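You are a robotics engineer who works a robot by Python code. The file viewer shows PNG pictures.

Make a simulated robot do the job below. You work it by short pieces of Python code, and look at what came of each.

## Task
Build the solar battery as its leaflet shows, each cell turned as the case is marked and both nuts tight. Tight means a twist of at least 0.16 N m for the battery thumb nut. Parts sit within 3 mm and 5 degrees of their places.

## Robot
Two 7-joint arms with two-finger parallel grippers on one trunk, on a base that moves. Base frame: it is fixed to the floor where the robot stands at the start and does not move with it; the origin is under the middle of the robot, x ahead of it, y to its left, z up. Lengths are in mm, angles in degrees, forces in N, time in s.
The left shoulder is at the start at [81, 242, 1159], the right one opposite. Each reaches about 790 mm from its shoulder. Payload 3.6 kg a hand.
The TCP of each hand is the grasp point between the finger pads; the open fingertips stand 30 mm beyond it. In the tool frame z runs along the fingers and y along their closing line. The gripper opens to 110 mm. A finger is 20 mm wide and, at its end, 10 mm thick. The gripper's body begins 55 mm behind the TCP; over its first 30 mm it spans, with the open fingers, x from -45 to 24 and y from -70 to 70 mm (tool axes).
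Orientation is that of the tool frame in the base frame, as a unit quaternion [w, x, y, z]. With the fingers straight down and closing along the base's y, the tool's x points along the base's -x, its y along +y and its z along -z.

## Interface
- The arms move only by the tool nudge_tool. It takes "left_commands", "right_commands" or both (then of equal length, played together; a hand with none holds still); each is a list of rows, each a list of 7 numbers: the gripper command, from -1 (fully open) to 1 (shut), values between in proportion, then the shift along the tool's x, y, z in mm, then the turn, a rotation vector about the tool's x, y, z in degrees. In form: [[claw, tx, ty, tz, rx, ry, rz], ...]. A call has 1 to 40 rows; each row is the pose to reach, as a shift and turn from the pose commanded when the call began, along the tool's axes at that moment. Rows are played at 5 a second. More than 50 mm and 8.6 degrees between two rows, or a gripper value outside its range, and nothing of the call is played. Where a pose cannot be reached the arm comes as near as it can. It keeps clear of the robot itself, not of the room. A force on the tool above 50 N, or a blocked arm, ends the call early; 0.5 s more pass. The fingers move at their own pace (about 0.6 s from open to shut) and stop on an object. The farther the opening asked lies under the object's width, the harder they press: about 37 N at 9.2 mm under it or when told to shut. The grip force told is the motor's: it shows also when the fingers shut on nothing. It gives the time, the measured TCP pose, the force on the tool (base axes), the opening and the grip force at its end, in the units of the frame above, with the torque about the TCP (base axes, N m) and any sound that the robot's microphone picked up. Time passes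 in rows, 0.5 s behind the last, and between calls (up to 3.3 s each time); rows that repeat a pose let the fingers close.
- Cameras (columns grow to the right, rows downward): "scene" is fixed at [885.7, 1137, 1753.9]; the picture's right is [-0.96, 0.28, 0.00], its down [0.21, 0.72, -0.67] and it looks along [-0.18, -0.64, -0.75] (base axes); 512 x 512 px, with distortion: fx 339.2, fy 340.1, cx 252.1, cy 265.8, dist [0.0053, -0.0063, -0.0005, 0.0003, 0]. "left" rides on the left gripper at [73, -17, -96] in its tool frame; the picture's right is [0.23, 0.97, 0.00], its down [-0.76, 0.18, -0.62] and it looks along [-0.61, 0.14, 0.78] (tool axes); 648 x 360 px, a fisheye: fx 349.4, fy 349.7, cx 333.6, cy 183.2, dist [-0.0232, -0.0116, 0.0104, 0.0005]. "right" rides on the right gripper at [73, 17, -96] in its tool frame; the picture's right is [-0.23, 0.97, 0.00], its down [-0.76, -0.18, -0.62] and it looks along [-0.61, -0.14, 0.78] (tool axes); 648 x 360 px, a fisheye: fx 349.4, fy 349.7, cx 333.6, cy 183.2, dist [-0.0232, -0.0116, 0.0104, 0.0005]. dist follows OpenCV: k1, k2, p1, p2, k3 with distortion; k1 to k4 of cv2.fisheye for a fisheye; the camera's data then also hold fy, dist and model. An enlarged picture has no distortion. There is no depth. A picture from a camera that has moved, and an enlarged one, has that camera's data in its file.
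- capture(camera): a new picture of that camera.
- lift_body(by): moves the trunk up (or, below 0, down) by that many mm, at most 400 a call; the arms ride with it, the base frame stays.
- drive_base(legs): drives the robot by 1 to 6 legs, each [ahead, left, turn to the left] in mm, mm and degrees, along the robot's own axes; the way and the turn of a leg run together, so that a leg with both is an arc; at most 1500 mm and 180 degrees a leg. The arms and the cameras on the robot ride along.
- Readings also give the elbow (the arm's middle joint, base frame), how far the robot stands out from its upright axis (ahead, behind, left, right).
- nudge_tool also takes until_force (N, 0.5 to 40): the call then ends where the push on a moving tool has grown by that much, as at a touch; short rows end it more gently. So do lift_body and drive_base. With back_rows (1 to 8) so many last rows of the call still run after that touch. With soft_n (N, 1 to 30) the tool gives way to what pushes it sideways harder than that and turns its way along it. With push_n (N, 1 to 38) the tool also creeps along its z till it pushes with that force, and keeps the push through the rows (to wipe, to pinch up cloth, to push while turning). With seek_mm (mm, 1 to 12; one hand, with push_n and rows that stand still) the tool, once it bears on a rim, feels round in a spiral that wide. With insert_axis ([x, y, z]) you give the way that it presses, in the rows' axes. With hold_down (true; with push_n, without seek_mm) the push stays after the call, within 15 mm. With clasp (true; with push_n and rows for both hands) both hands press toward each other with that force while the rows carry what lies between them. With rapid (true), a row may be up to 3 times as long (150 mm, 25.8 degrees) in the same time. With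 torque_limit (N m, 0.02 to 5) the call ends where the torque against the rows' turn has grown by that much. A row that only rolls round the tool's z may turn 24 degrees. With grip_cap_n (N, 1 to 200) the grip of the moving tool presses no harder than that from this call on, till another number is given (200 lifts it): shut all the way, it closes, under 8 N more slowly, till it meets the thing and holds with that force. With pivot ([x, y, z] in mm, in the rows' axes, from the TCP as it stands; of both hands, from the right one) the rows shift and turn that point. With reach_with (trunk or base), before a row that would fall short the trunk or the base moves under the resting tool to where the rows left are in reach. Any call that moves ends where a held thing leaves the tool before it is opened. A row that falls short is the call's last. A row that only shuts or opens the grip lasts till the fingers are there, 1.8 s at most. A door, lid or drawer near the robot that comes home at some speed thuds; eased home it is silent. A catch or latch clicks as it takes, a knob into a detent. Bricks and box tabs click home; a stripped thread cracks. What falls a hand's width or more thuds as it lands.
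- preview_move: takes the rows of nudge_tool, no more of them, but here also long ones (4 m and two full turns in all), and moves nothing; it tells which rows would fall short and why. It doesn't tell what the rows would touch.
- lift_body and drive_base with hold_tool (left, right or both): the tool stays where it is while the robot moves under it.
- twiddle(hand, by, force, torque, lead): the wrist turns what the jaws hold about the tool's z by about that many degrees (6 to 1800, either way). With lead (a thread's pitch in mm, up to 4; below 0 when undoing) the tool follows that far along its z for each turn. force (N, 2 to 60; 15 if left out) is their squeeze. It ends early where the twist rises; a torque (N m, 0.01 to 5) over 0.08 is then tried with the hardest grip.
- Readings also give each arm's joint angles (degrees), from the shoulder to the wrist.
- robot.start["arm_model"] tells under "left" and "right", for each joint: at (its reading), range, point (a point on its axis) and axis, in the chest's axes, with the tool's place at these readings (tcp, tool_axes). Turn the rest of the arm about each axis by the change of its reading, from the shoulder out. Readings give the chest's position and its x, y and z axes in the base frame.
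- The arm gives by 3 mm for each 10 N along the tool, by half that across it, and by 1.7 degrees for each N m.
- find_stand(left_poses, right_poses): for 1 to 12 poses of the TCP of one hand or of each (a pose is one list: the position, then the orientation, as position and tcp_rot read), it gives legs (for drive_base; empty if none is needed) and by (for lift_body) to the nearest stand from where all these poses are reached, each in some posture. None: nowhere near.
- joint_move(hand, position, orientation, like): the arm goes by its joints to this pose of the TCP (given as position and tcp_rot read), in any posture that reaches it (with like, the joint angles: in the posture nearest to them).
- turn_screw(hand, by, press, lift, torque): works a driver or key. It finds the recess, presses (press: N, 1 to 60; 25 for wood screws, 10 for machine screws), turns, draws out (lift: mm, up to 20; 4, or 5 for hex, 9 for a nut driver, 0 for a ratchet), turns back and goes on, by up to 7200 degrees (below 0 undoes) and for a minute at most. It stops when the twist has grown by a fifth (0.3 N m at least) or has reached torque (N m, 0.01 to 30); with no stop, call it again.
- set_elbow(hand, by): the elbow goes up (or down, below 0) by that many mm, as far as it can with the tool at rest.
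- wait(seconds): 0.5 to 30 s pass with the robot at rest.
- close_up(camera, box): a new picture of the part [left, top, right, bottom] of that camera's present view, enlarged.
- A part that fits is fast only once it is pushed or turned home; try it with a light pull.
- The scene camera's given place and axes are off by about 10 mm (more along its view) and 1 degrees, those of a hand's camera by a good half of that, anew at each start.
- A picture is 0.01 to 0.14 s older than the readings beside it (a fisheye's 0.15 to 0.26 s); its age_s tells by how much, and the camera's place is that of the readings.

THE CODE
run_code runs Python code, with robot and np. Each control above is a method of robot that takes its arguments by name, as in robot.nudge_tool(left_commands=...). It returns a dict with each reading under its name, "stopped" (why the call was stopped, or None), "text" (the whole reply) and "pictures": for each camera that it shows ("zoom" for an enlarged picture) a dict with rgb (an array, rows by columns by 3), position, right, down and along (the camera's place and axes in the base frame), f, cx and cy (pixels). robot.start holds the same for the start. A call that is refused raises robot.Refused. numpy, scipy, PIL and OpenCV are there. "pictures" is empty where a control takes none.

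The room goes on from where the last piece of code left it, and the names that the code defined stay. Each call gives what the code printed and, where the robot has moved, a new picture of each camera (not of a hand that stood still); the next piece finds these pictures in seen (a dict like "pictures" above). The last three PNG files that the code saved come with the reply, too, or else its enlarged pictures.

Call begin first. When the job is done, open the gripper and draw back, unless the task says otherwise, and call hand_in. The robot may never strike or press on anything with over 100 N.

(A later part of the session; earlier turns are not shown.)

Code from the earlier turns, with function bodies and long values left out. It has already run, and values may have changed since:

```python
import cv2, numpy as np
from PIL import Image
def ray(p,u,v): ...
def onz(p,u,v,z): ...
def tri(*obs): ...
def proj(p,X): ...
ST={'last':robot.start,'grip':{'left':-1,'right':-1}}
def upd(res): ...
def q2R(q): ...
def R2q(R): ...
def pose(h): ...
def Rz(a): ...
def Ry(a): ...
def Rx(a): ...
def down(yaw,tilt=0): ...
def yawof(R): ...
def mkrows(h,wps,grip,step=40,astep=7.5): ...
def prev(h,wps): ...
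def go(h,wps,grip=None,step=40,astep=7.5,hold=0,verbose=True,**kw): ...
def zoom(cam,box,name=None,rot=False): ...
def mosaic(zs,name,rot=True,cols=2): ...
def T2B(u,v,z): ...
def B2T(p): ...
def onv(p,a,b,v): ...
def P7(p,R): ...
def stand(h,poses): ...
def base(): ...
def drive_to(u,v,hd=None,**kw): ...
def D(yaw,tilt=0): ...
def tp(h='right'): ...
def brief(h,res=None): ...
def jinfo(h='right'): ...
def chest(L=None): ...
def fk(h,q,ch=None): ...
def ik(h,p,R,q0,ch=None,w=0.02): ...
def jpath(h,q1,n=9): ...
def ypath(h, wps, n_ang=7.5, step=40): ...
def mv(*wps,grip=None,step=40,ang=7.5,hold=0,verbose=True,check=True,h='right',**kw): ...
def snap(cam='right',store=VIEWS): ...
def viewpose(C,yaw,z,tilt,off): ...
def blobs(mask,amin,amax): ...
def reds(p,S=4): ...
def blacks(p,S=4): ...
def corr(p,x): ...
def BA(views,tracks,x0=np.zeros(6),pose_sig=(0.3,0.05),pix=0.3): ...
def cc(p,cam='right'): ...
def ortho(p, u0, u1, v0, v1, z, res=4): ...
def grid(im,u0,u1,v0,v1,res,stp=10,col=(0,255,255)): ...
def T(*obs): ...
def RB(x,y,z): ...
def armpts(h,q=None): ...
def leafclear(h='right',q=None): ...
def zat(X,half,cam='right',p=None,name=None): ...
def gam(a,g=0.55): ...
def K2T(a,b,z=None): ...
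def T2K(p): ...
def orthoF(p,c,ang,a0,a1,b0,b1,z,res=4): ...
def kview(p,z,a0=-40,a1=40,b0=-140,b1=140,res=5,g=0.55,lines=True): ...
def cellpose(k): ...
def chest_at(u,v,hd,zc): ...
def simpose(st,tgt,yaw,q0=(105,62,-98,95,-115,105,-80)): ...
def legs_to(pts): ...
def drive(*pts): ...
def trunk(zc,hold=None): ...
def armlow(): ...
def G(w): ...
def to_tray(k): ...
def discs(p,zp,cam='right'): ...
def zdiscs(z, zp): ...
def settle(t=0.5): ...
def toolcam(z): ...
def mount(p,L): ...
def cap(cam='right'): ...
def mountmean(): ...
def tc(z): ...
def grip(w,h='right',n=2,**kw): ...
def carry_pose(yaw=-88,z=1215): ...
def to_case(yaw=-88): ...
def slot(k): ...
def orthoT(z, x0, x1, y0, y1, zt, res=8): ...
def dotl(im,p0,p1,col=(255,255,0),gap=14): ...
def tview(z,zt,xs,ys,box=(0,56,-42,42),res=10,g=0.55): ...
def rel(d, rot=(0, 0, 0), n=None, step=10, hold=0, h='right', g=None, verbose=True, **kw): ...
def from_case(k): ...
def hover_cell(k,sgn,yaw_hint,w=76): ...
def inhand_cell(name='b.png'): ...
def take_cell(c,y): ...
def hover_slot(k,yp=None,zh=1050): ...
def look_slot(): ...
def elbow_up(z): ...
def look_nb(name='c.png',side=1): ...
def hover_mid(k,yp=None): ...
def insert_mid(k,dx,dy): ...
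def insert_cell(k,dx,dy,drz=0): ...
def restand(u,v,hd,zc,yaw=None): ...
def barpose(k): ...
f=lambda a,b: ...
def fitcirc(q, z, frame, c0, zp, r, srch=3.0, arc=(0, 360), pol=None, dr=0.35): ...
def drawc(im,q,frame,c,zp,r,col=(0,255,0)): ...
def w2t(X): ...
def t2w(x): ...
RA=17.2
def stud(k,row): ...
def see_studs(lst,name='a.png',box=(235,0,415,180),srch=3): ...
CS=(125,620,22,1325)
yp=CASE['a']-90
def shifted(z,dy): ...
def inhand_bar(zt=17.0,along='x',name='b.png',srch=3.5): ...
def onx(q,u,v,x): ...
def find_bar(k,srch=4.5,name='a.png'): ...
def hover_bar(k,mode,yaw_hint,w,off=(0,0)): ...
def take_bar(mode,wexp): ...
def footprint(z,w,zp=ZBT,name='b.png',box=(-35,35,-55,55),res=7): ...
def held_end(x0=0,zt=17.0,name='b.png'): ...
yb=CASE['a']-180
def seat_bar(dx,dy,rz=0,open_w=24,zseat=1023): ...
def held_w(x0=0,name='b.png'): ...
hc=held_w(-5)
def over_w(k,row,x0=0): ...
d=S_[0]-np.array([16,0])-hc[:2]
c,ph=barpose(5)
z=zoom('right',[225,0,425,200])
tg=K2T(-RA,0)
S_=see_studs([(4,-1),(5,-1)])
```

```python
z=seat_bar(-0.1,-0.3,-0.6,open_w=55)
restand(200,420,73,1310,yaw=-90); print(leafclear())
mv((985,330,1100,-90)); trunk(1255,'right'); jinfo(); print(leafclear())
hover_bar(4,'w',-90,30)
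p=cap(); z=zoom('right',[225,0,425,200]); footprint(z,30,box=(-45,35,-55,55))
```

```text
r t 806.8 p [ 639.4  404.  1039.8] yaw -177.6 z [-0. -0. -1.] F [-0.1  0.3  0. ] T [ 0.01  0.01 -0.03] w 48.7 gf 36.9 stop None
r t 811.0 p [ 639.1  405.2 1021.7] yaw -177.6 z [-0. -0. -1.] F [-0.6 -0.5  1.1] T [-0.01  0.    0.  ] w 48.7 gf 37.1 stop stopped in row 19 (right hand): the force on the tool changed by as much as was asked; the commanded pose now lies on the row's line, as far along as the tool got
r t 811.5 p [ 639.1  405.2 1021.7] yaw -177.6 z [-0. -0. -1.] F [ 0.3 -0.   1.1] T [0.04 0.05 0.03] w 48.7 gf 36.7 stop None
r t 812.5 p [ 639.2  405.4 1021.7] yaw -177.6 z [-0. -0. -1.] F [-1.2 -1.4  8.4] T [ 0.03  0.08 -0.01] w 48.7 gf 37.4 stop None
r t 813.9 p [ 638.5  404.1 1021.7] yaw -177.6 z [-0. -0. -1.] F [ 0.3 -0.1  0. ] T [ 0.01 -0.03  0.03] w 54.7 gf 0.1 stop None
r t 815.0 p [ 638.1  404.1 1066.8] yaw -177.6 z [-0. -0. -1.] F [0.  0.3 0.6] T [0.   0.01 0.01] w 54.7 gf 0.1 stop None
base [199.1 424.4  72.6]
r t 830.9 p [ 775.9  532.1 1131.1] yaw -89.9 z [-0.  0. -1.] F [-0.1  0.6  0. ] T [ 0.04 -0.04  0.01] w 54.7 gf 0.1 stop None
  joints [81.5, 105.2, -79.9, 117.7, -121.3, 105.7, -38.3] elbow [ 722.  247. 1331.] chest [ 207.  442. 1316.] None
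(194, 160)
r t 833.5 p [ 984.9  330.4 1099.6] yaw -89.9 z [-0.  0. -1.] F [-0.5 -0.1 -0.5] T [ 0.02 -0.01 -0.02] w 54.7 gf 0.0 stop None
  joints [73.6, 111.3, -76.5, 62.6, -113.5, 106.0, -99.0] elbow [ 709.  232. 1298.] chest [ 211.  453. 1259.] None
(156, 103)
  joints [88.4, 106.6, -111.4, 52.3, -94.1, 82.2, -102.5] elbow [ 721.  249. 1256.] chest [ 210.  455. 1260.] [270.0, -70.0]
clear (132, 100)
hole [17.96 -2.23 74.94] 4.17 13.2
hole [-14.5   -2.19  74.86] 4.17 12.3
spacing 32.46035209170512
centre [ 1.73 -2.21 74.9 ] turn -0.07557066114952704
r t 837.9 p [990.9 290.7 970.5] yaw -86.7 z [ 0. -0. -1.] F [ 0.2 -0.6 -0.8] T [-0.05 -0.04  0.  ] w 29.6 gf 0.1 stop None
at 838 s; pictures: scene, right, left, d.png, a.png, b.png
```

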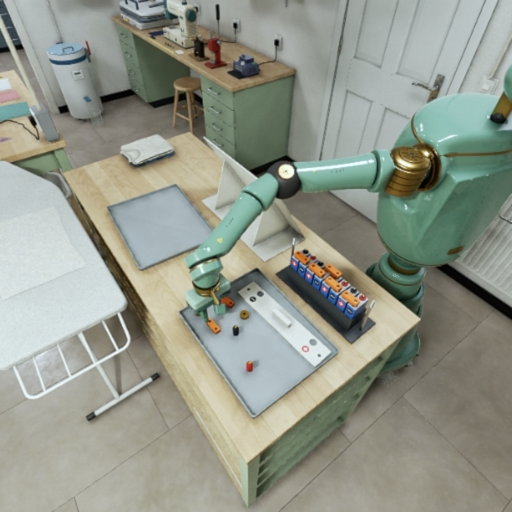

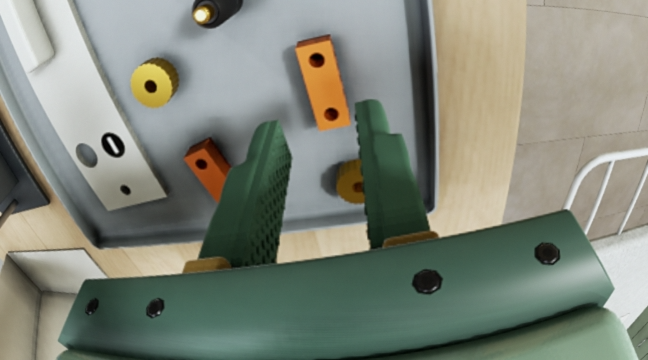

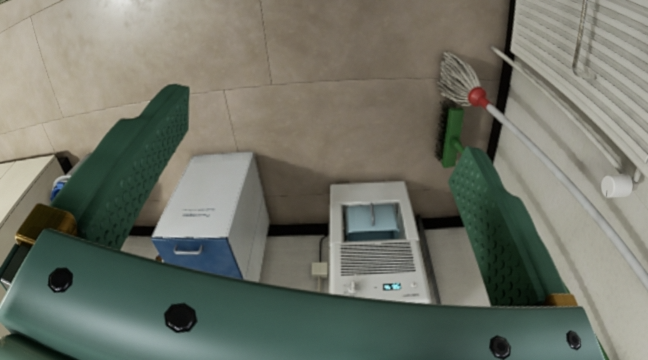

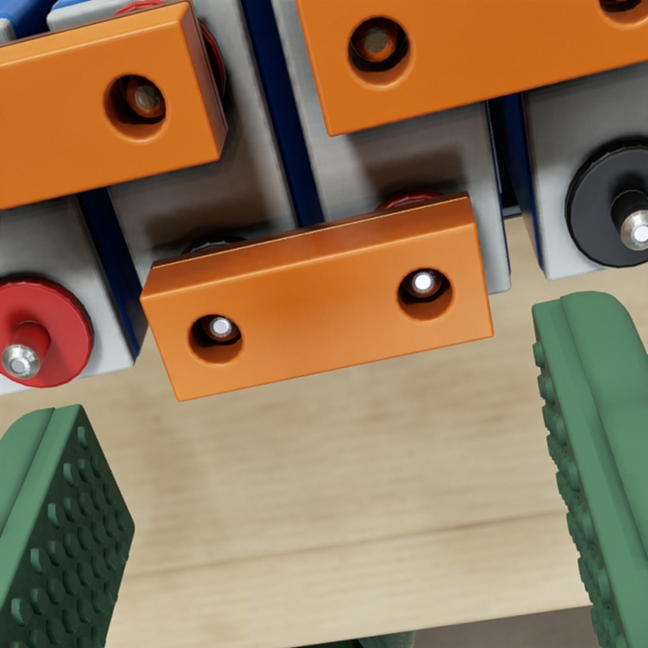

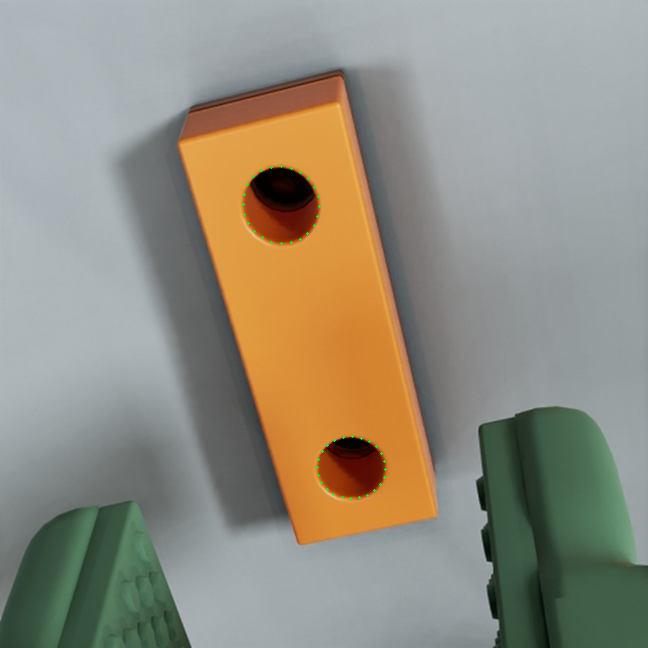

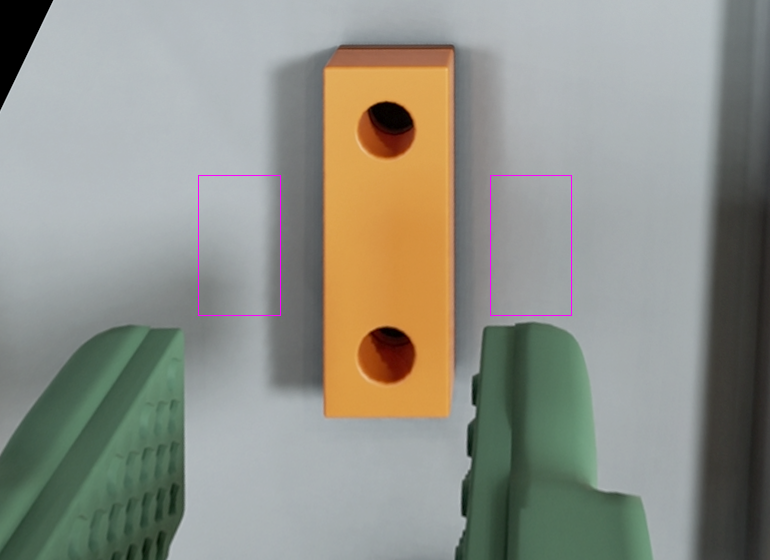

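```python
take_bar('w',17)
hc=held_w()
mv((985,330,1080,ST['yaw'])); trunk(1320,'right')
restand(*CS,yaw=-88); elbow_up(1330)
S_=over_w(6,-1,hc[0])
```

```text
r t 843.5 p [992.5 289.6 916.6] yaw -86.7 z [ 0. -0. -1.] F [ 0.2 -1.2 -0.2] T [-0.01  0.01  0.  ] w 29.6 gf 0.0 stop None
  joints [96.9, 101.7, -132.2, 47.0, -79.8, 71.8, -103.1] elbow [ 726.  266. 1231.] chest [ 211.  456. 1255.] [270.0, -70.0]
clear (134, 77)
r t 844.4 p [990.7 291.7 918.2] yaw -86.7 z [ 0. -0. -1.] F [0.4 0.1 0.7] T [-0.01 -0.02  0.04] w 16.7 gf 37.1 stop None
r t 845.7 p [991.2 290.6 966.3] yaw -86.7 z [ 0. -0. -1.] F [-0.7 -0.6 -0.2] T [ 0.03 -0.   -0.02] w 16.7 gf 37.1 stop None
held [array([17.9,  0.4, 17. ]), array([-14.48,   0.7 ,  17.  ])] spacing 32.38 centre [ 1.71  0.55 17.  ]
r t 847.4 p [ 982.7  331.1 1080.4] yaw -86.2 z [ 0.   -0.01 -1.  ] F [-0.2  0.6 -0.6] T [0.   0.01 0.  ] w 16.7 gf 36.9 stop None
base [126.4 615.1  22.7]
r t 863.1 p [ 778.2  539.8 1133.2] yaw -87.3 z [-0.  0. -1.] F [-0.9  0.8 -0.7] T [-0.01 -0.07 -0.03] w 16.7 gf 37.2 stop None
  joints [84.7, 39.1, -73.8, 65.3, -141.3, 119.9, -86.1] elbow [ 562.  350. 1295.] chest [ 144.  625. 1324.] None
  joints [92.5, 39.9, -89.7, 65.1, -125.5, 109.2, -79.9] elbow [ 562.  344. 1325.] chest [ 145.  625. 1326.] None
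  joints [82.6, 84.4, -91.4, 108.8, -123.1, 94.8, -73.2] elbow [ 429.  150. 1314.] chest [ 144.  624. 1326.] [240.0, -100.0]
r t 866.6 p [ 640.9  339.3 1067.5] yaw -87.7 z [-0.    0.01 -1.  ] F [-0.3 -0.6  0.2] T [ 0.01 -0.    0.02] w 16.7 gf 36.9 stop None
stud 6 -1 [17.74  0.85] vs model [1.12 0.22] r 3.00 sc 12.4 zt 64.9
at 867 s; pictures: scene, right, left, b.png, a.png
```

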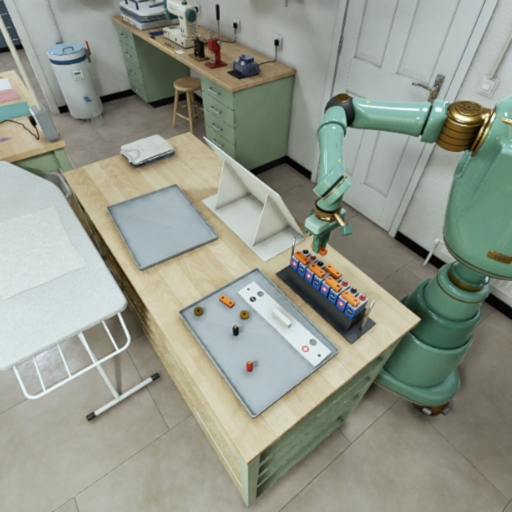

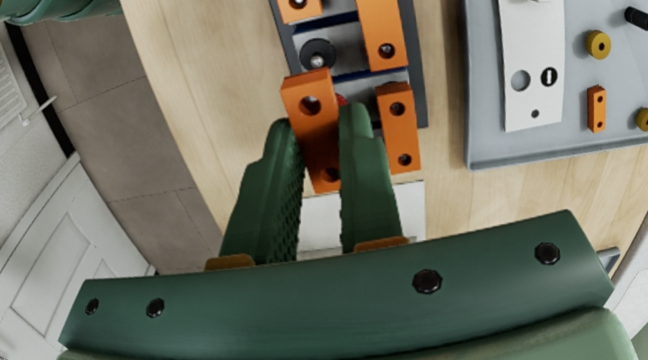

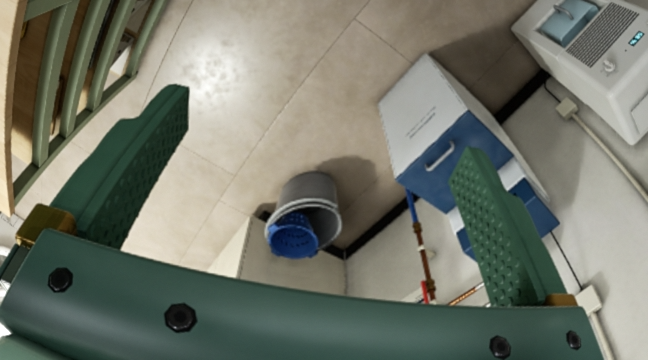

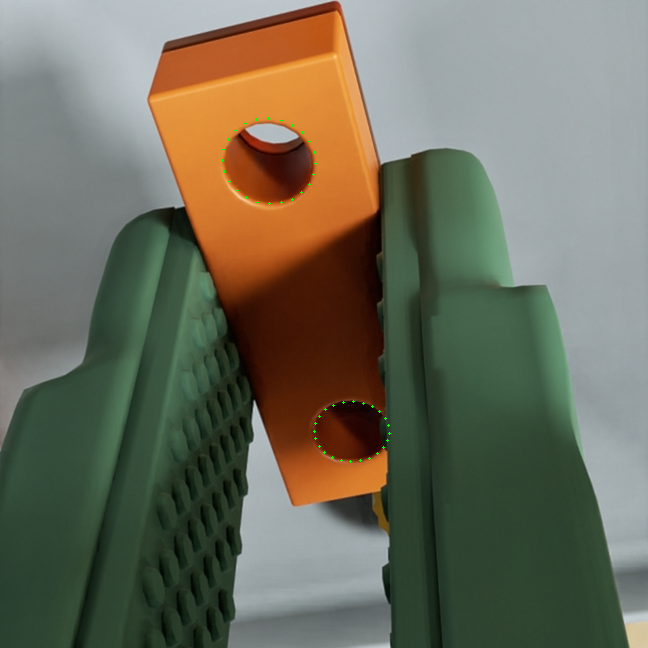

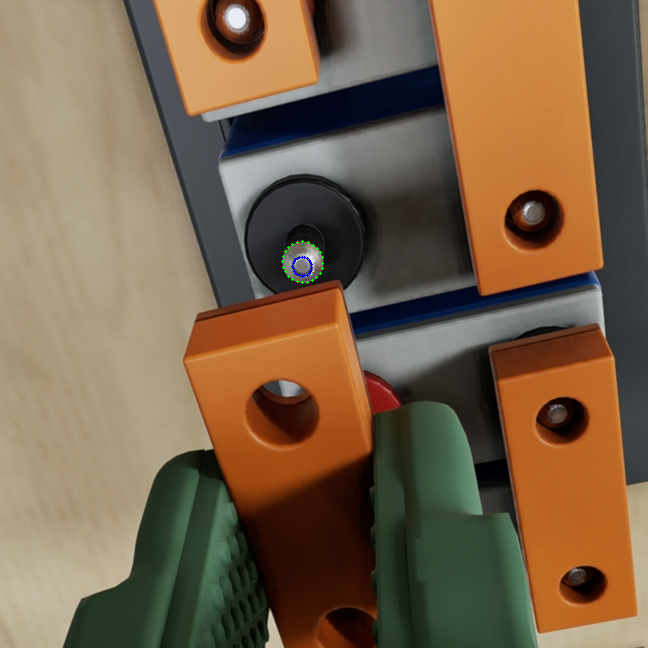

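```python
rel((1.2,0.7,0))
def seat_bar(dx,dy,rz=0,open_w=24,zseat=1023):
    settle(); z0=tp()[0][2]
    rel((dx,dy,z0-zseat-17),(0,0,rz),step=12)
    res=rel((0,0,23),step=1.2,until_force=6); settle(); brief('right')
    assert res['stopped'] and tp()[0][2]<zseat+3,'not seated'
    rel((0,0,3.2),step=1.2,hold=2); rel((0,0,-3.0),verbose=False)
    grip(open_w); rel((0,0,-18),step=4,until_force=4,verbose=False); rel((0,0,-27),step=15); cap()
    return zoom('right',[235,20,415,200],'d.png')
z=seat_bar(0,0,open_w=22,zseat=1025)
restand(190,450,55,1330,yaw=-80); print(leafclear())
mv((900,330,1110,-80)); jinfo(); print(leafclear()); elbow_up(1350)
hover_bar(2,'w',-77,30)
p=cap(); z=zoom('right',[225,0,425,200]); footprint(z,30,box=(-45,35,-55,55))
```

```text
r t 867.0 p [ 641.   340.6 1068.6] yaw -87.7 z [-0.    0.01 -1.  ] F [ 0.7  0.4 -0.3] T [0.   0.   0.02] w 16.7 gf 36.6 stop None
r t 868.6 p [ 641.3  339.9 1041. ] yaw -87.7 z [-0.    0.01 -1.  ] F [ 0.1 -0.  -0.4] T [-0.03 -0.01  0.03] w 16.7 gf 36.7 stop None
r t 872.5 p [ 641.3  340.4 1024.9] yaw -87.7 z [-0.  0. -1.] F [-0.4  0.1  0.9] T [-0.01 -0.03  0.02] w 16.7 gf 37.1 stop stopped in row 17 (right hand): the force on the tool changed by as much as was asked; the commanded pose now lies on the row's line, as far along as the tool got
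r t 873.0 p [ 640.9  339.9 1025.2] yaw -87.7 z [-0.  0. -1.] F [ 0.3 -0.1  1.4] T [-0.03 -0.04  0.03] w 16.7 gf 37.2 stop None
r t 874.0 p [ 640.9  339.9 1025.1] yaw -87.8 z [ 0.  0. -1.] F [0.4 0.1 8.8] T [-0.   -0.01  0.02] w 16.7 gf 36.7 stop None
r t 875.7 p [ 641.   340.2 1025. ] yaw -87.8 z [-0.  0. -1.] F [-0.5  0.2 -0.7] T [-0.02 -0.02  0.  ] w 21.9 gf 0.2 stop None
r t 877.8 p [ 641.   338.4 1070.2] yaw -87.8 z [ 0.  0. -1.] F [ 0.8 -0.7 -0.4] T [0.02 0.02 0.01] w 21.9 gf 0.2 stop None
base [185.4 453.8  54.7]
r t 889.4 p [ 774.5  531.7 1130. ] yaw -80.3 z [ 0. -0. -1.] F [-0.7 -1.   1.8] T [ 0.03  0.02 -0.01] w 21.9 gf 0.1 stop None
  joints [86.4, 77.5, -84.1, 105.2, -127.0, 109.6, -52.6] elbow [ 706.  250. 1319.] chest [ 199.  468. 1330.] None
(185, 166)
r t 891.1 p [ 901.5  328.5 1110.3] yaw -80.3 z [ 0. -0. -1.] F [-0.4 -0.2  0.1] T [-0.02 -0.02  0.  ] w 21.9 gf 0.1 stop None
  joints [79.4, 95.5, -83.4, 81.6, -118.8, 100.4, -89.9] elbow [ 661.  164. 1333.] chest [ 198.  469. 1329.] [260.0, -80.0]
(175, 174)
  joints [72.6, 95.1, -78.7, 81.2, -117.1, 98.1, -88.8] elbow [ 663.  166. 1343.] chest [ 199.  469. 1336.] None
  joints [61.2, 90.0, -99.0, 62.7, -86.2, 64.3, -100.4] elbow [ 673.  181. 1319.] chest [ 198.  467. 1340.] [270.0, -70.0]
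clear (147, 165)
hole [16.76  0.02 75.28] 4.17 13.2
hole [-15.89   0.06  75.31] 4.17 12.1
spacing 32.654356096610165
centre [ 0.43  0.04 75.3 ] turn -0.06094170865516446
r t 895.3 p [910.7 242.8 972.2] yaw -76.5 z [-0. -0. -1.] F [ 0.1 -0.8  0.3] T [-0.02 -0.02 -0.01] w 29.9 gf 0.0 stop None
at 896 s; pictures: scene, right, left, d.png, a.png, b.png
```

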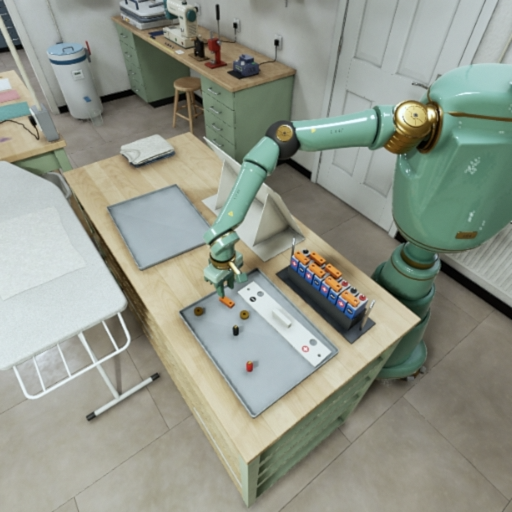

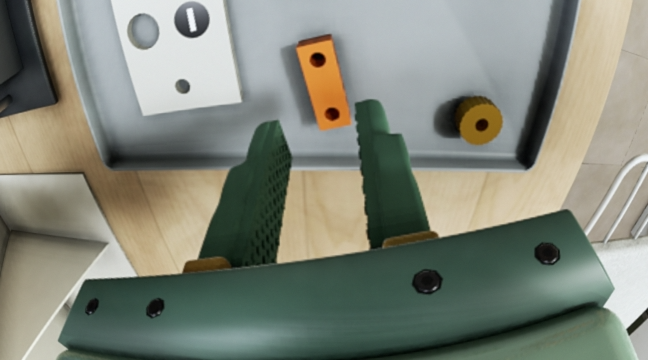

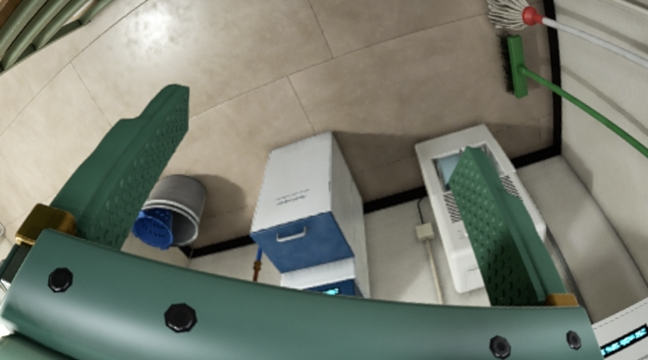

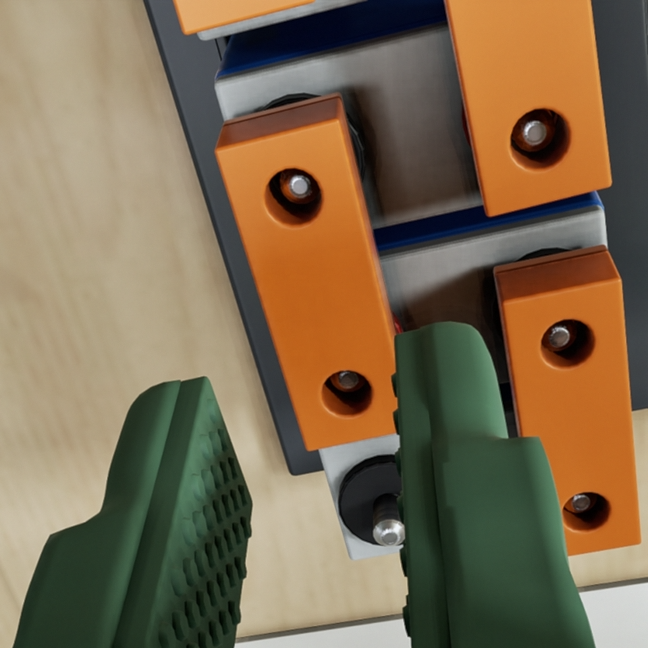

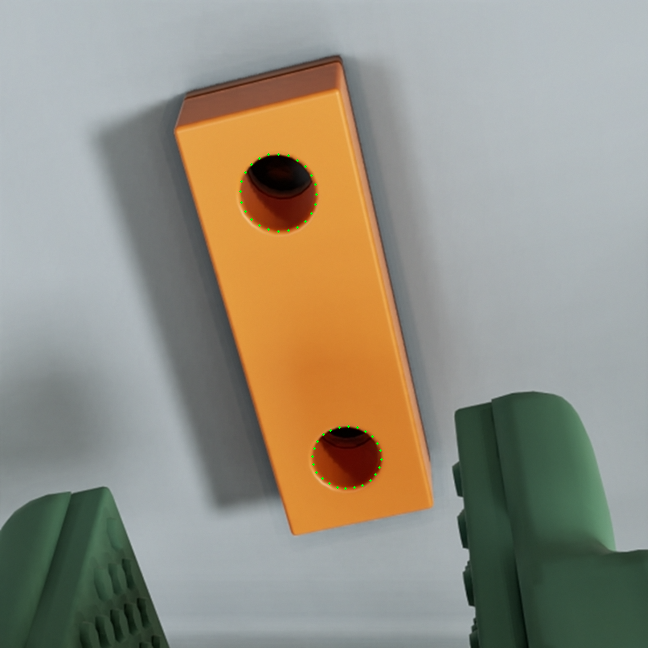

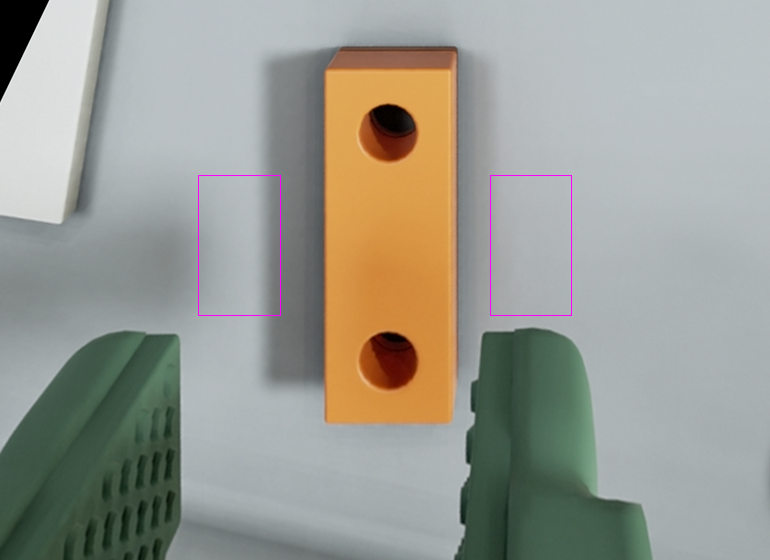

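```python
take_bar('w',17)
hc=held_w()
mv((900,330,1090,ST['yaw']))
restand(*CS,yaw=-88)
S_=over_w(2,-1,hc[0])
```

```text
r t 900.4 p [909.3 241.8 915.6] yaw -76.5 z [-0. -0. -1.] F [0.9 0.1 0.3] T [0.   0.   0.01] w 29.9 gf 0.1 stop None
  joints [53.1, 81.6, -101.5, 53.0, -73.1, 55.9, -104.2] elbow [ 684.  211. 1286.] chest [ 198.  467. 1340.] [280.0, -60.0]
clear (123, 133)
r t 901.3 p [909.7 241.9 916. ] yaw -75.9 z [-0. -0. -1.] F [0.1 0.7 0.3] T [0. 0. 0.] w 16.8 gf 37.5 stop None
r t 902.6 p [908.1 241.6 964.9] yaw -75.9 z [-0. -0. -1.] F [-0.1  0.1  0.4] T [-0.01  0.    0.02] w 16.8 gf 36.6 stop None
held [array([16.7,  0.1, 17. ]), array([-16.2,   0.1,  17. ])] spacing 32.90 centre [ 0.25  0.1  17.  ]
r t 904.3 p [ 900.7  329.8 1090.2] yaw -76.5 z [ 0.  0. -1.] F [0.2 0.2 0.4] T [-0.05 -0.02  0.01] w 16.8 gf 37.0 stop None
base [126.3 618.2  22.4]
r t 915.8 p [ 776.3  535.6 1131.3] yaw -88.1 z [ 0.    0.01 -1.  ] F [-0.2  0.2 -0.9] T [-0.02  0.02 -0.03] w 16.8 gf 36.5 stop None
  joints [86.6, 40.4, -78.6, 66.4, -135.8, 115.7, -82.8] elbow [ 561.  342. 1302.] chest [ 145.  625. 1327.] None
  joints [70.9, 65.5, -75.3, 110.7, -134.1, 106.5, -59.2] elbow [ 496.  212. 1274.] chest [ 144.  625. 1327.] [250.0, -120.0]
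r t 917.9 p [ 635.8  466.9 1068.4] yaw -88.0 z [-0.  0. -1.] F [-0.2  0.4  0.5] T [-0.   -0.01 -0.02] w 16.8 gf 37.1 stop None
stud 2 -1 [17.01  1.57] vs model [0.  0.6] r 3.00 sc 13.4 zt 65.8
at 918 s; pictures: scene, right, left, b.png, a.png
```

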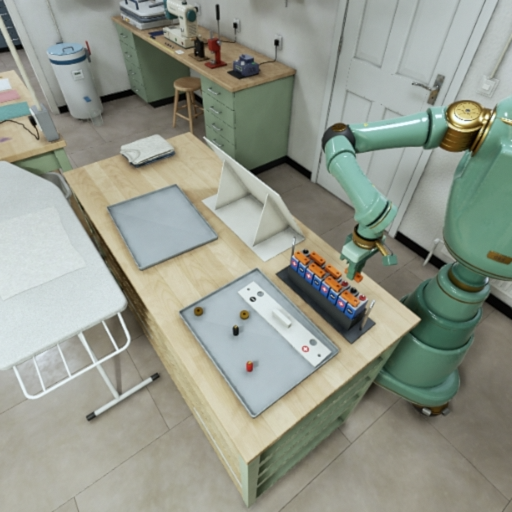

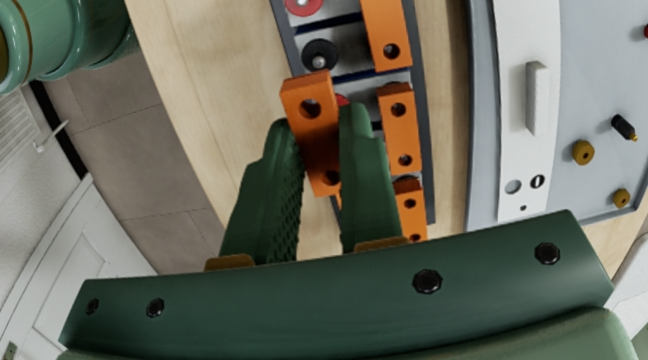

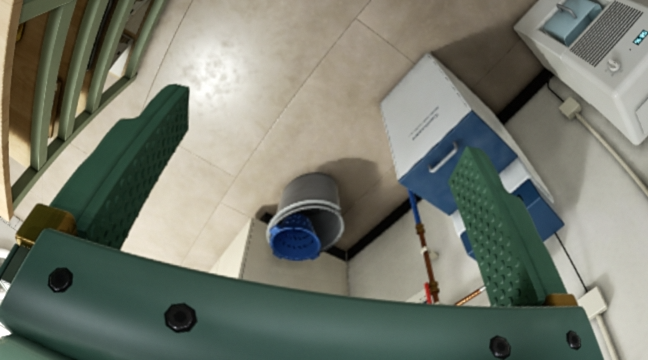

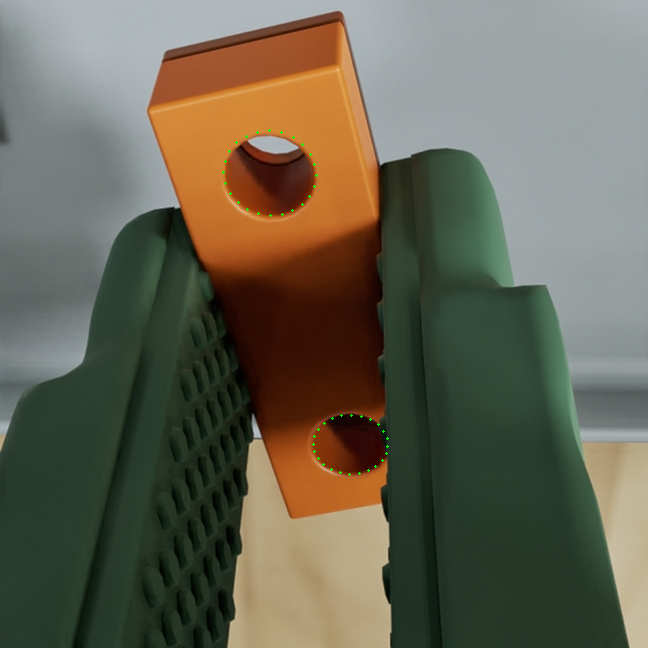

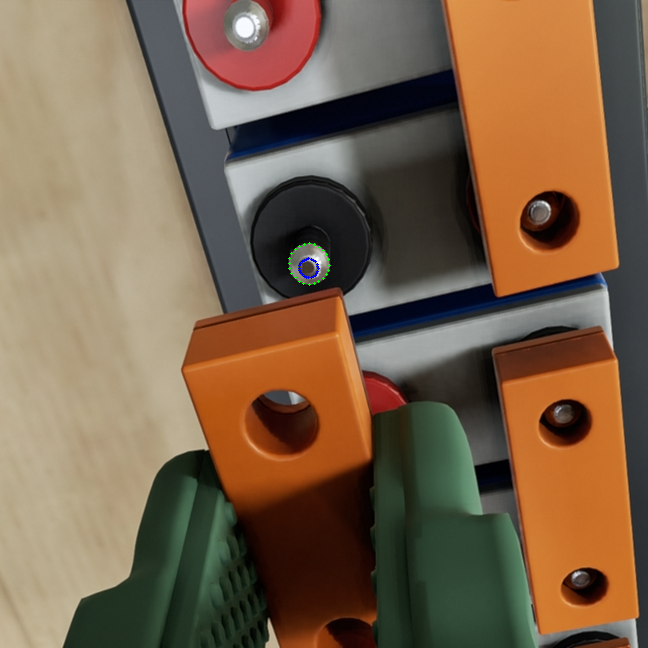

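```python
rel((0.9,1.45,0))
z=seat_bar(0,0,open_w=22,zseat=1023.5)
restand(195,480,68,1280,yaw=-90); print(leafclear())
RP=np.array([982,458.])
mv((*RP,1080,-90),(*RP,990,-90),grip=G(45)); jinfo(); p=cap(); z1=zat((*RP,905),50,p=p)
mv((*RP,990,-180)); p=cap(); z2=zat((*RP,905),50,p=p)
mosaic([z1,z2],'a.png',rot=False)
```

```text
r t 918.4 p [ 638.   469.2 1067.6] yaw -88.0 z [-0.  0. -1.] F [ 0.6  0.5 -0.2] T [0.03 0.01 0.  ] w 16.8 gf 36.9 stop None
r t 919.9 p [ 638.6  467.6 1041.3] yaw -88.0 z [-0.  0. -1.] F [ 0.8  0.8 -0.4] T [0.   0.01 0.03] w 16.8 gf 37.2 stop None
r t 924.1 p [ 638.3  468.2 1023.1] yaw -88.0 z [-0.  0. -1.] F [0.2 0.3 1.4] T [-0.05 -0.02 -0.03] w 16.8 gf 36.9 stop stopped in row 19 (right hand): the force on the tool changed by as much as was asked; the commanded pose now lies on the row's line, as far along as the tool got
r t 924.7 p [ 638.3  468.2 1023.1] yaw -88.0 z [-0.  0. -1.] F [-1.1 -0.   0.9] T [-0.01  0.   -0.01] w 16.8 gf 36.9 stop None
r t 925.7 p [ 638.3  468.3 1023. ] yaw -88.0 z [ 0.  0. -1.] F [-0.2  0.1  8.5] T [-0.14  0.08  0.  ] w 16.8 gf 36.9 stop None
r t 927.0 p [ 638.4  467.6 1022.7] yaw -88.0 z [ 0.  0. -1.] F [ 0.3 -0.2 -0.5] T [-0.   -0.03  0.02] w 21.7 gf 0.0 stop None
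r t 929.3 p [ 638.4  469.  1066.4] yaw -88.0 z [ 0.  0. -1.] F [0.  0.1 0.3] T [-0.03 -0.03  0.03] w 21.7 gf 0.1 stop None
base [195.1 481.6  67.7]
r t 942.9 p [ 773.3  530.8 1133.5] yaw -89.9 z [ 0. -0. -1.] F [ 0.1  0.6 -0.8] T [-0.02  0.02 -0.06] w 21.7 gf 0.0 stop None
  joints [77.6, 109.0, -69.2, 119.6, -119.6, 112.0, -47.3] elbow [ 692.  251. 1311.] chest [ 207.  506. 1281.] None
(175, 125)
r t 945.1 p [984.6 456.4 987.8] yaw -89.9 z [-0.   -0.01 -1.  ] F [0.1 0.4 0.2] T [-0.01 -0.04  0.01] w 44.8 gf 0.0 stop None
  joints [61.4, 90.4, -80.6, 56.8, -100.8, 83.8, -82.5] elbow [ 737.  337. 1268.] chest [ 208.  507. 1280.] [250.0, -90.0]
r t 948.5 p [979.8 459.6 990.7] yaw 179.8 z [-0.  0. -1.] F [-0.8  0.3  0. ] T [0.01 0.05 0.02] w 44.8 gf 0.2 stop None
at 949 s; pictures: scene, right, left, d.png, a.png
```

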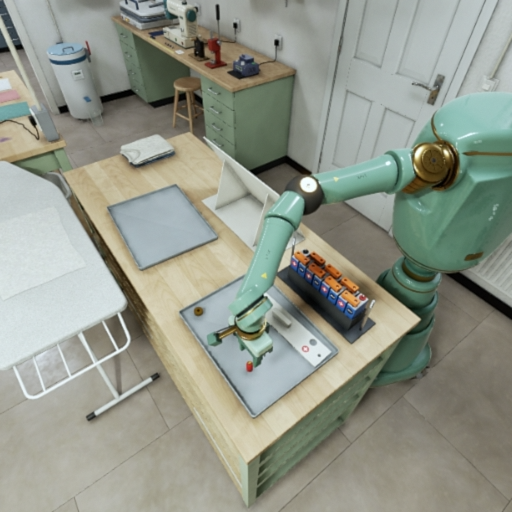

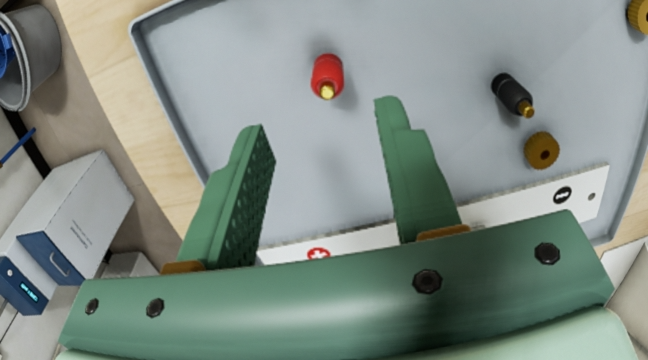

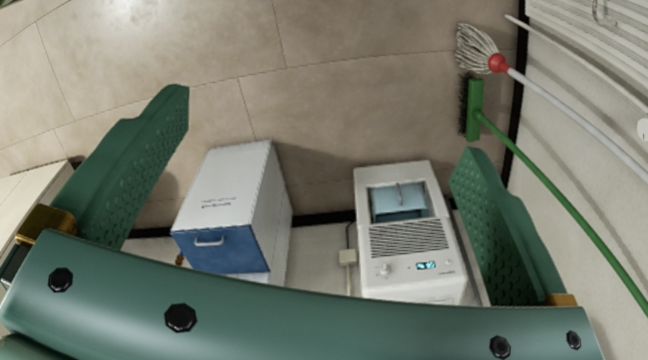

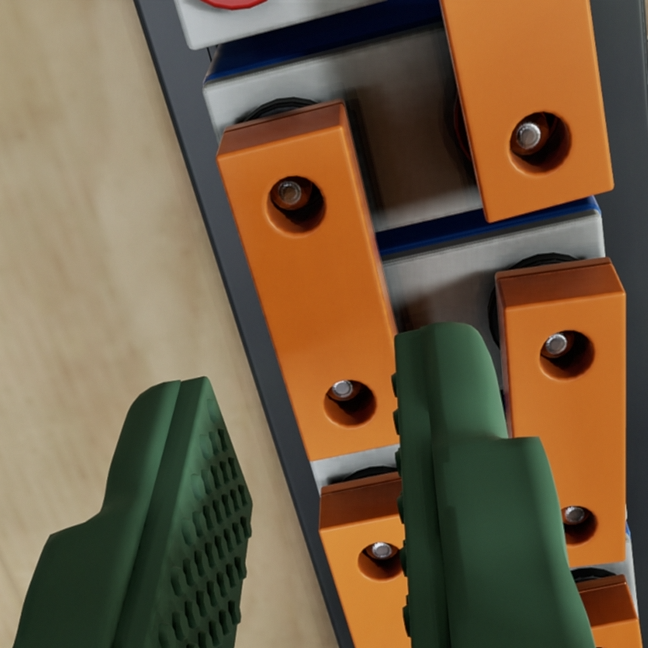

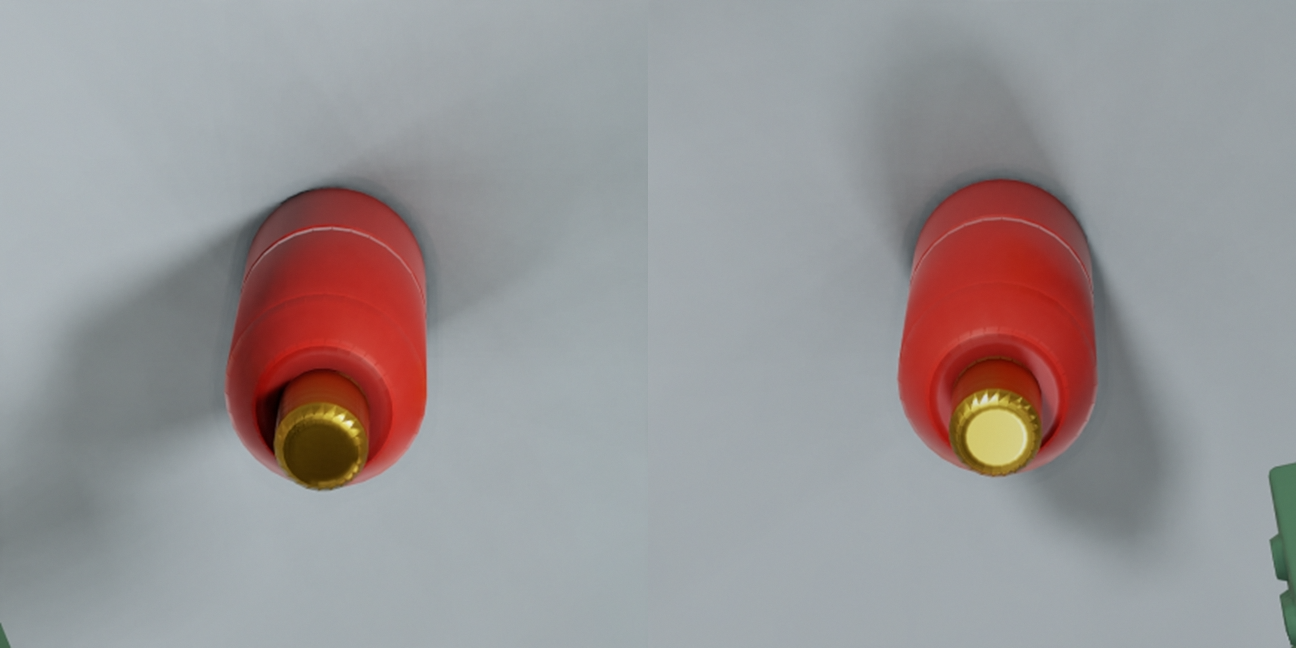

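```python
X,r_=T((z1,320,453),(z2,348,437)); print(X,r_)
q=cc(z2)
for zp,r0 in ((X[2]-1,3.9),(884.3,9),(896,9)):
    c_,r1,sc=fitcirc(q,z2,'T',X[:2],zp,r0,2.0,arc=(0,360) if r0<5 else (-80,80)); print(zp,c_,r1,sc)
# silhouette width
for zp in (905,912): print(zp,np.linalg.norm(onz(q,250,385,zp)-onz(q,449,385,zp)))
im=z2['rgb'].copy()
for zp in (884.3,897,913): drawc(im,q,'T',X,zp,9)
drawc(im,q,'T',X,X[2]-1,4,(0,0,255)); Image.fromarray(im).save('a.png')
```

```text
[981.2 456.3 923.4] [0.1 0.1]
922.4 [981.  456.8] 3.666 9.6788623391633
884.3 [981.5 456.1] 9.27 9.20821460723482
896 [982.04 456.18] 8.459999999999999 7.160729033592449
905 18.912588302513143
912 18.186655922452292
at 949 s; pictures: a.png
```

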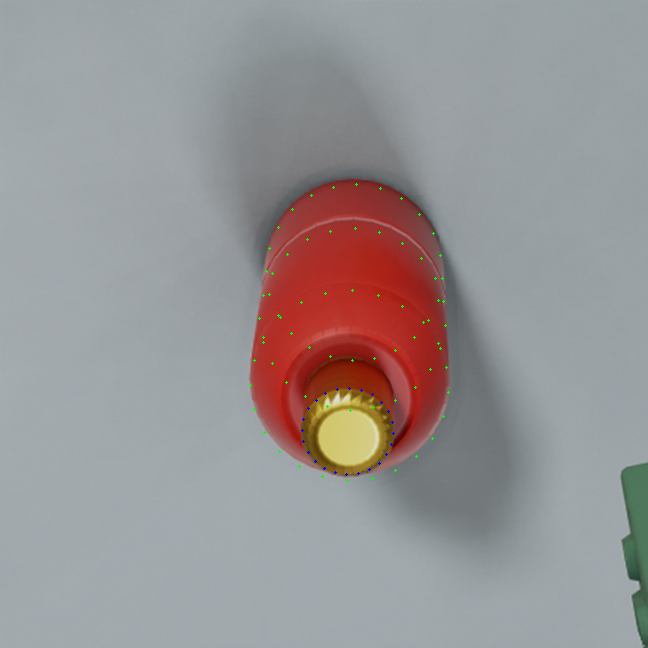

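```python
ZPT=923.5
def hover_post(c,yaw,w=34):
    p0=tp()[0]
    mv((*c,max(p0[2],1000),yaw),(*c,975,yaw),grip=G(w),verbose=False); jinfo(); p=cap()
    z=zat((*c,905),60,p=p); q=tc(z); x=w2t((*c,ZPT-1.2)); im=z['rgb'].copy()
    c1,r1,sc=fitcirc(q,z,'t',x,x[2],3.85,4); drawc(im,q,'t',c1,x[2],r1)
    zb=x[2]+ZPT-1.2-884.5; c2,r2_,sc2=fitcirc(q,z,'t',c1,zb,9.1,2,arc=(-75,75),pol=1); drawc(im,q,'t',c2,zb,r2_,(0,0,255))
    print('tip',c1,r1,sc,'foot',c2,r2_,sc2); Image.fromarray(im).save('a.png'); return c1,c2
c1,c2=hover_post((981.2,456.3),-90)
```

```text
joints [52.7, 90.2, -74.7, 57.1, -97.7, 80.3, -80.9] elbow [ 736.  340. 1266.] chest [ 208.  507. 1280.] [250.0, -90.0]
tip [ 0.41 -1.09] 3.7345 9.733139702736386 foot [ 1.69 -1.37] 9.373 8.170658746850618
at 953 s; pictures: scene, right, a.png
```

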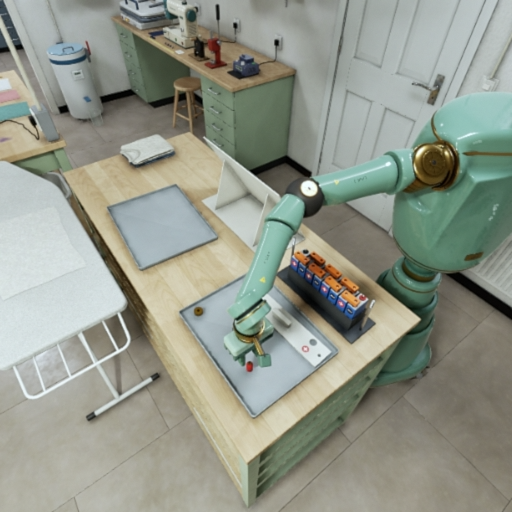

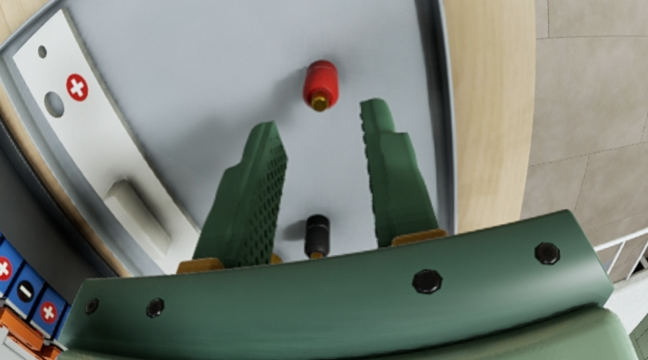

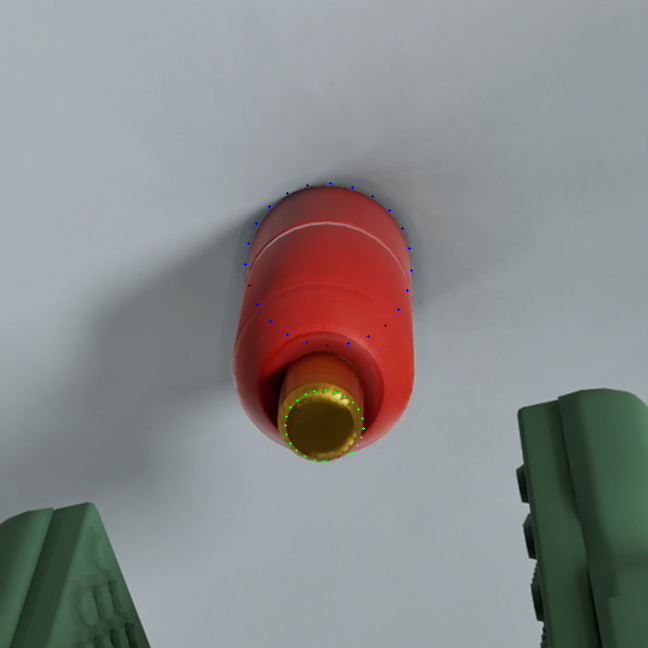

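```python
def take_post(d):
    rel((d[0],d[1],0)); settle(); z0=tp()[0][2]
    res=rel((0,0,z0-920.5),step=4,until_force=3); assert not res['stopped']
    settle(); ST['zg']=tp()[0][2]
    r_=grip(6,n=3); assert 15<r_['right_gripper_width']<19
    rel((0,0,-60),step=14)
def held_post(name='b.png'):
    p=cap(); z=zoom('right',[245,70,405,230]); q=tc(z); im=z['rgb'].copy(); zb=ST['zg']-884.5; zt=ST['zg']-ZPT+1.2
    c1,r1,sc=fitcirc(q,z,'t',(0,0),zt,3.9,3); drawc(im,q,'t',c1,zt,r1)
    c2,r2_,sc2=fitcirc(q,z,'t',(0,0),zb,9.0,3,arc=(-45,45),pol=1); drawc(im,q,'t',c2,zb,r2_,(0,255,255))
    print('held tip',c1,r1,sc,'foot',c2,r2_,sc2,'zb',zb); Image.fromarray(im).save(name); return z
take_post((1.3,-1.2)); z=held_post()
```

```text
r t 953.2 p [980.6 457.6 974.9] yaw -90.4 z [ 0.01  0.   -1.  ] F [-1.  -0.8 -0.3] T [0.01 0.04 0.03] w 33.8 gf 0.1 stop None
r t 957.0 p [981.4 457.3 921.5] yaw -90.4 z [ 0.01  0.   -1.  ] F [-0.1 -0.8 -0.1] T [0.04 0.04 0.02] w 33.8 gf 0.1 stop None
r t 958.4 p [982.7 457.4 920.8] yaw -90.2 z [ 0. -0. -1.] F [-0.2 -0.3 -0.4] T [0.02 0.03 0.  ] w 17.1 gf 37.5 stop None
r t 959.8 p [981.2 457.3 980.5] yaw -90.5 z [ 0. -0. -1.] F [ 0.5 -0.1  0.3] T [ 0.03  0.02 -0.01] w 17.1 gf 36.6 stop None
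held tip [-1.42 -0.44] 4.134 10.400779410825317 foot [ 0.46 -0.  ] 8.73 14.007677424959676 zb 35.899999999999864
at 960 s; pictures: scene, right, b.png
```

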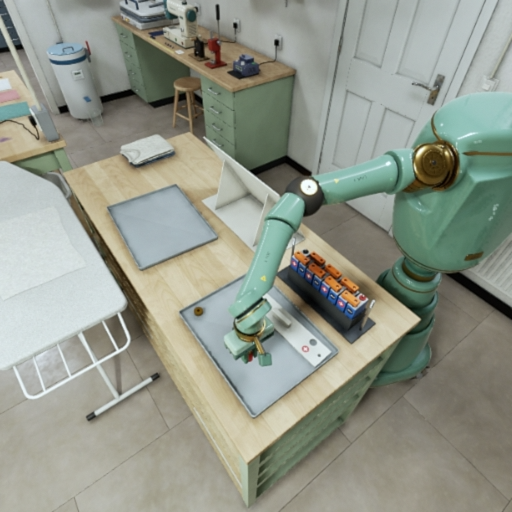

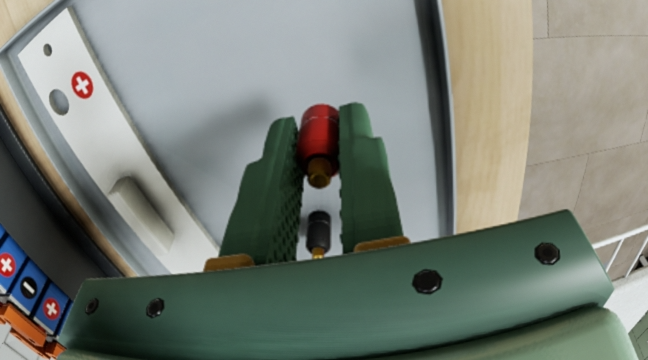

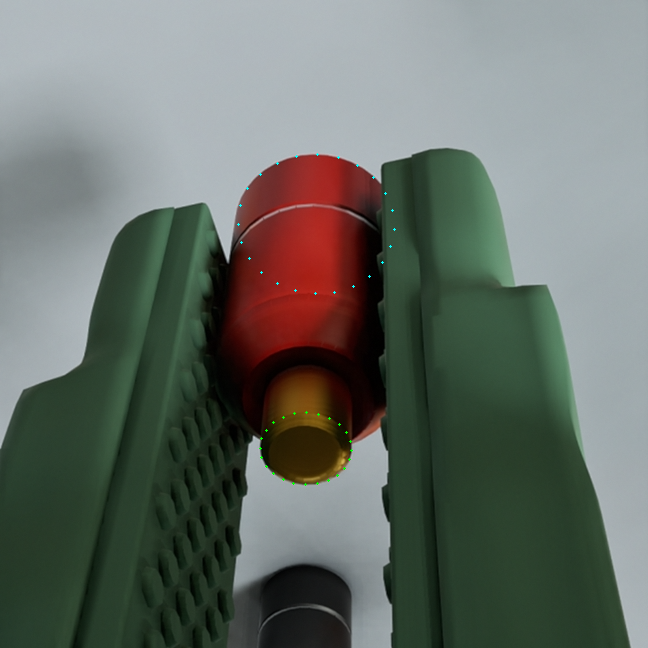

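```python
ZPT=925.3
mv((980,458,1080,-90),verbose=False)
restand(*CS,yaw=-88)
tg=stud(1,-1)
mv((*tg,1130,yp),(*tg,1076,yp)); jinfo()
S_=see_studs([(1,-1)])
```

```text
base [128.6 619.8  22.3]
r t 974.7 p [ 775.2  531.  1131. ] yaw -87.4 z [-0. -0. -1.] F [-0.2  1.4 -1.4] T [0.03 0.01 0.  ] w 17.1 gf 36.8 stop None
  joints [82.6, 39.2, -70.2, 65.8, -145.3, 122.2, -88.3] elbow [ 558.  347. 1285.] chest [ 144.  629. 1323.] None
r t 976.4 p [ 635.8  516.3 1075.2] yaw -87.8 z [ 0.  0. -1.] F [-0.4 -0.6 -0.1] T [ 0.02 -0.04 -0.01] w 17.1 gf 37.3 stop None
  joints [67.7, 56.0, -68.0, 108.1, -142.0, 116.4, -60.0] elbow [ 514.  255. 1248.] chest [ 143.  628. 1323.] [240.0, -120.0]
r t 976.9 p [ 636.   516.4 1075.5] yaw -88.0 z [ 0.  0. -1.] F [-0.5 -0.3  0.4] T [-0.02  0.02 -0.02] w 17.1 gf 36.7 stop None
stud 1 -1 [-0.49  0.11] vs model [-0.22  1.2 ] r 2.82 sc 8.6 zt 72.8
at 977 s; pictures: scene, right, left, a.png
```

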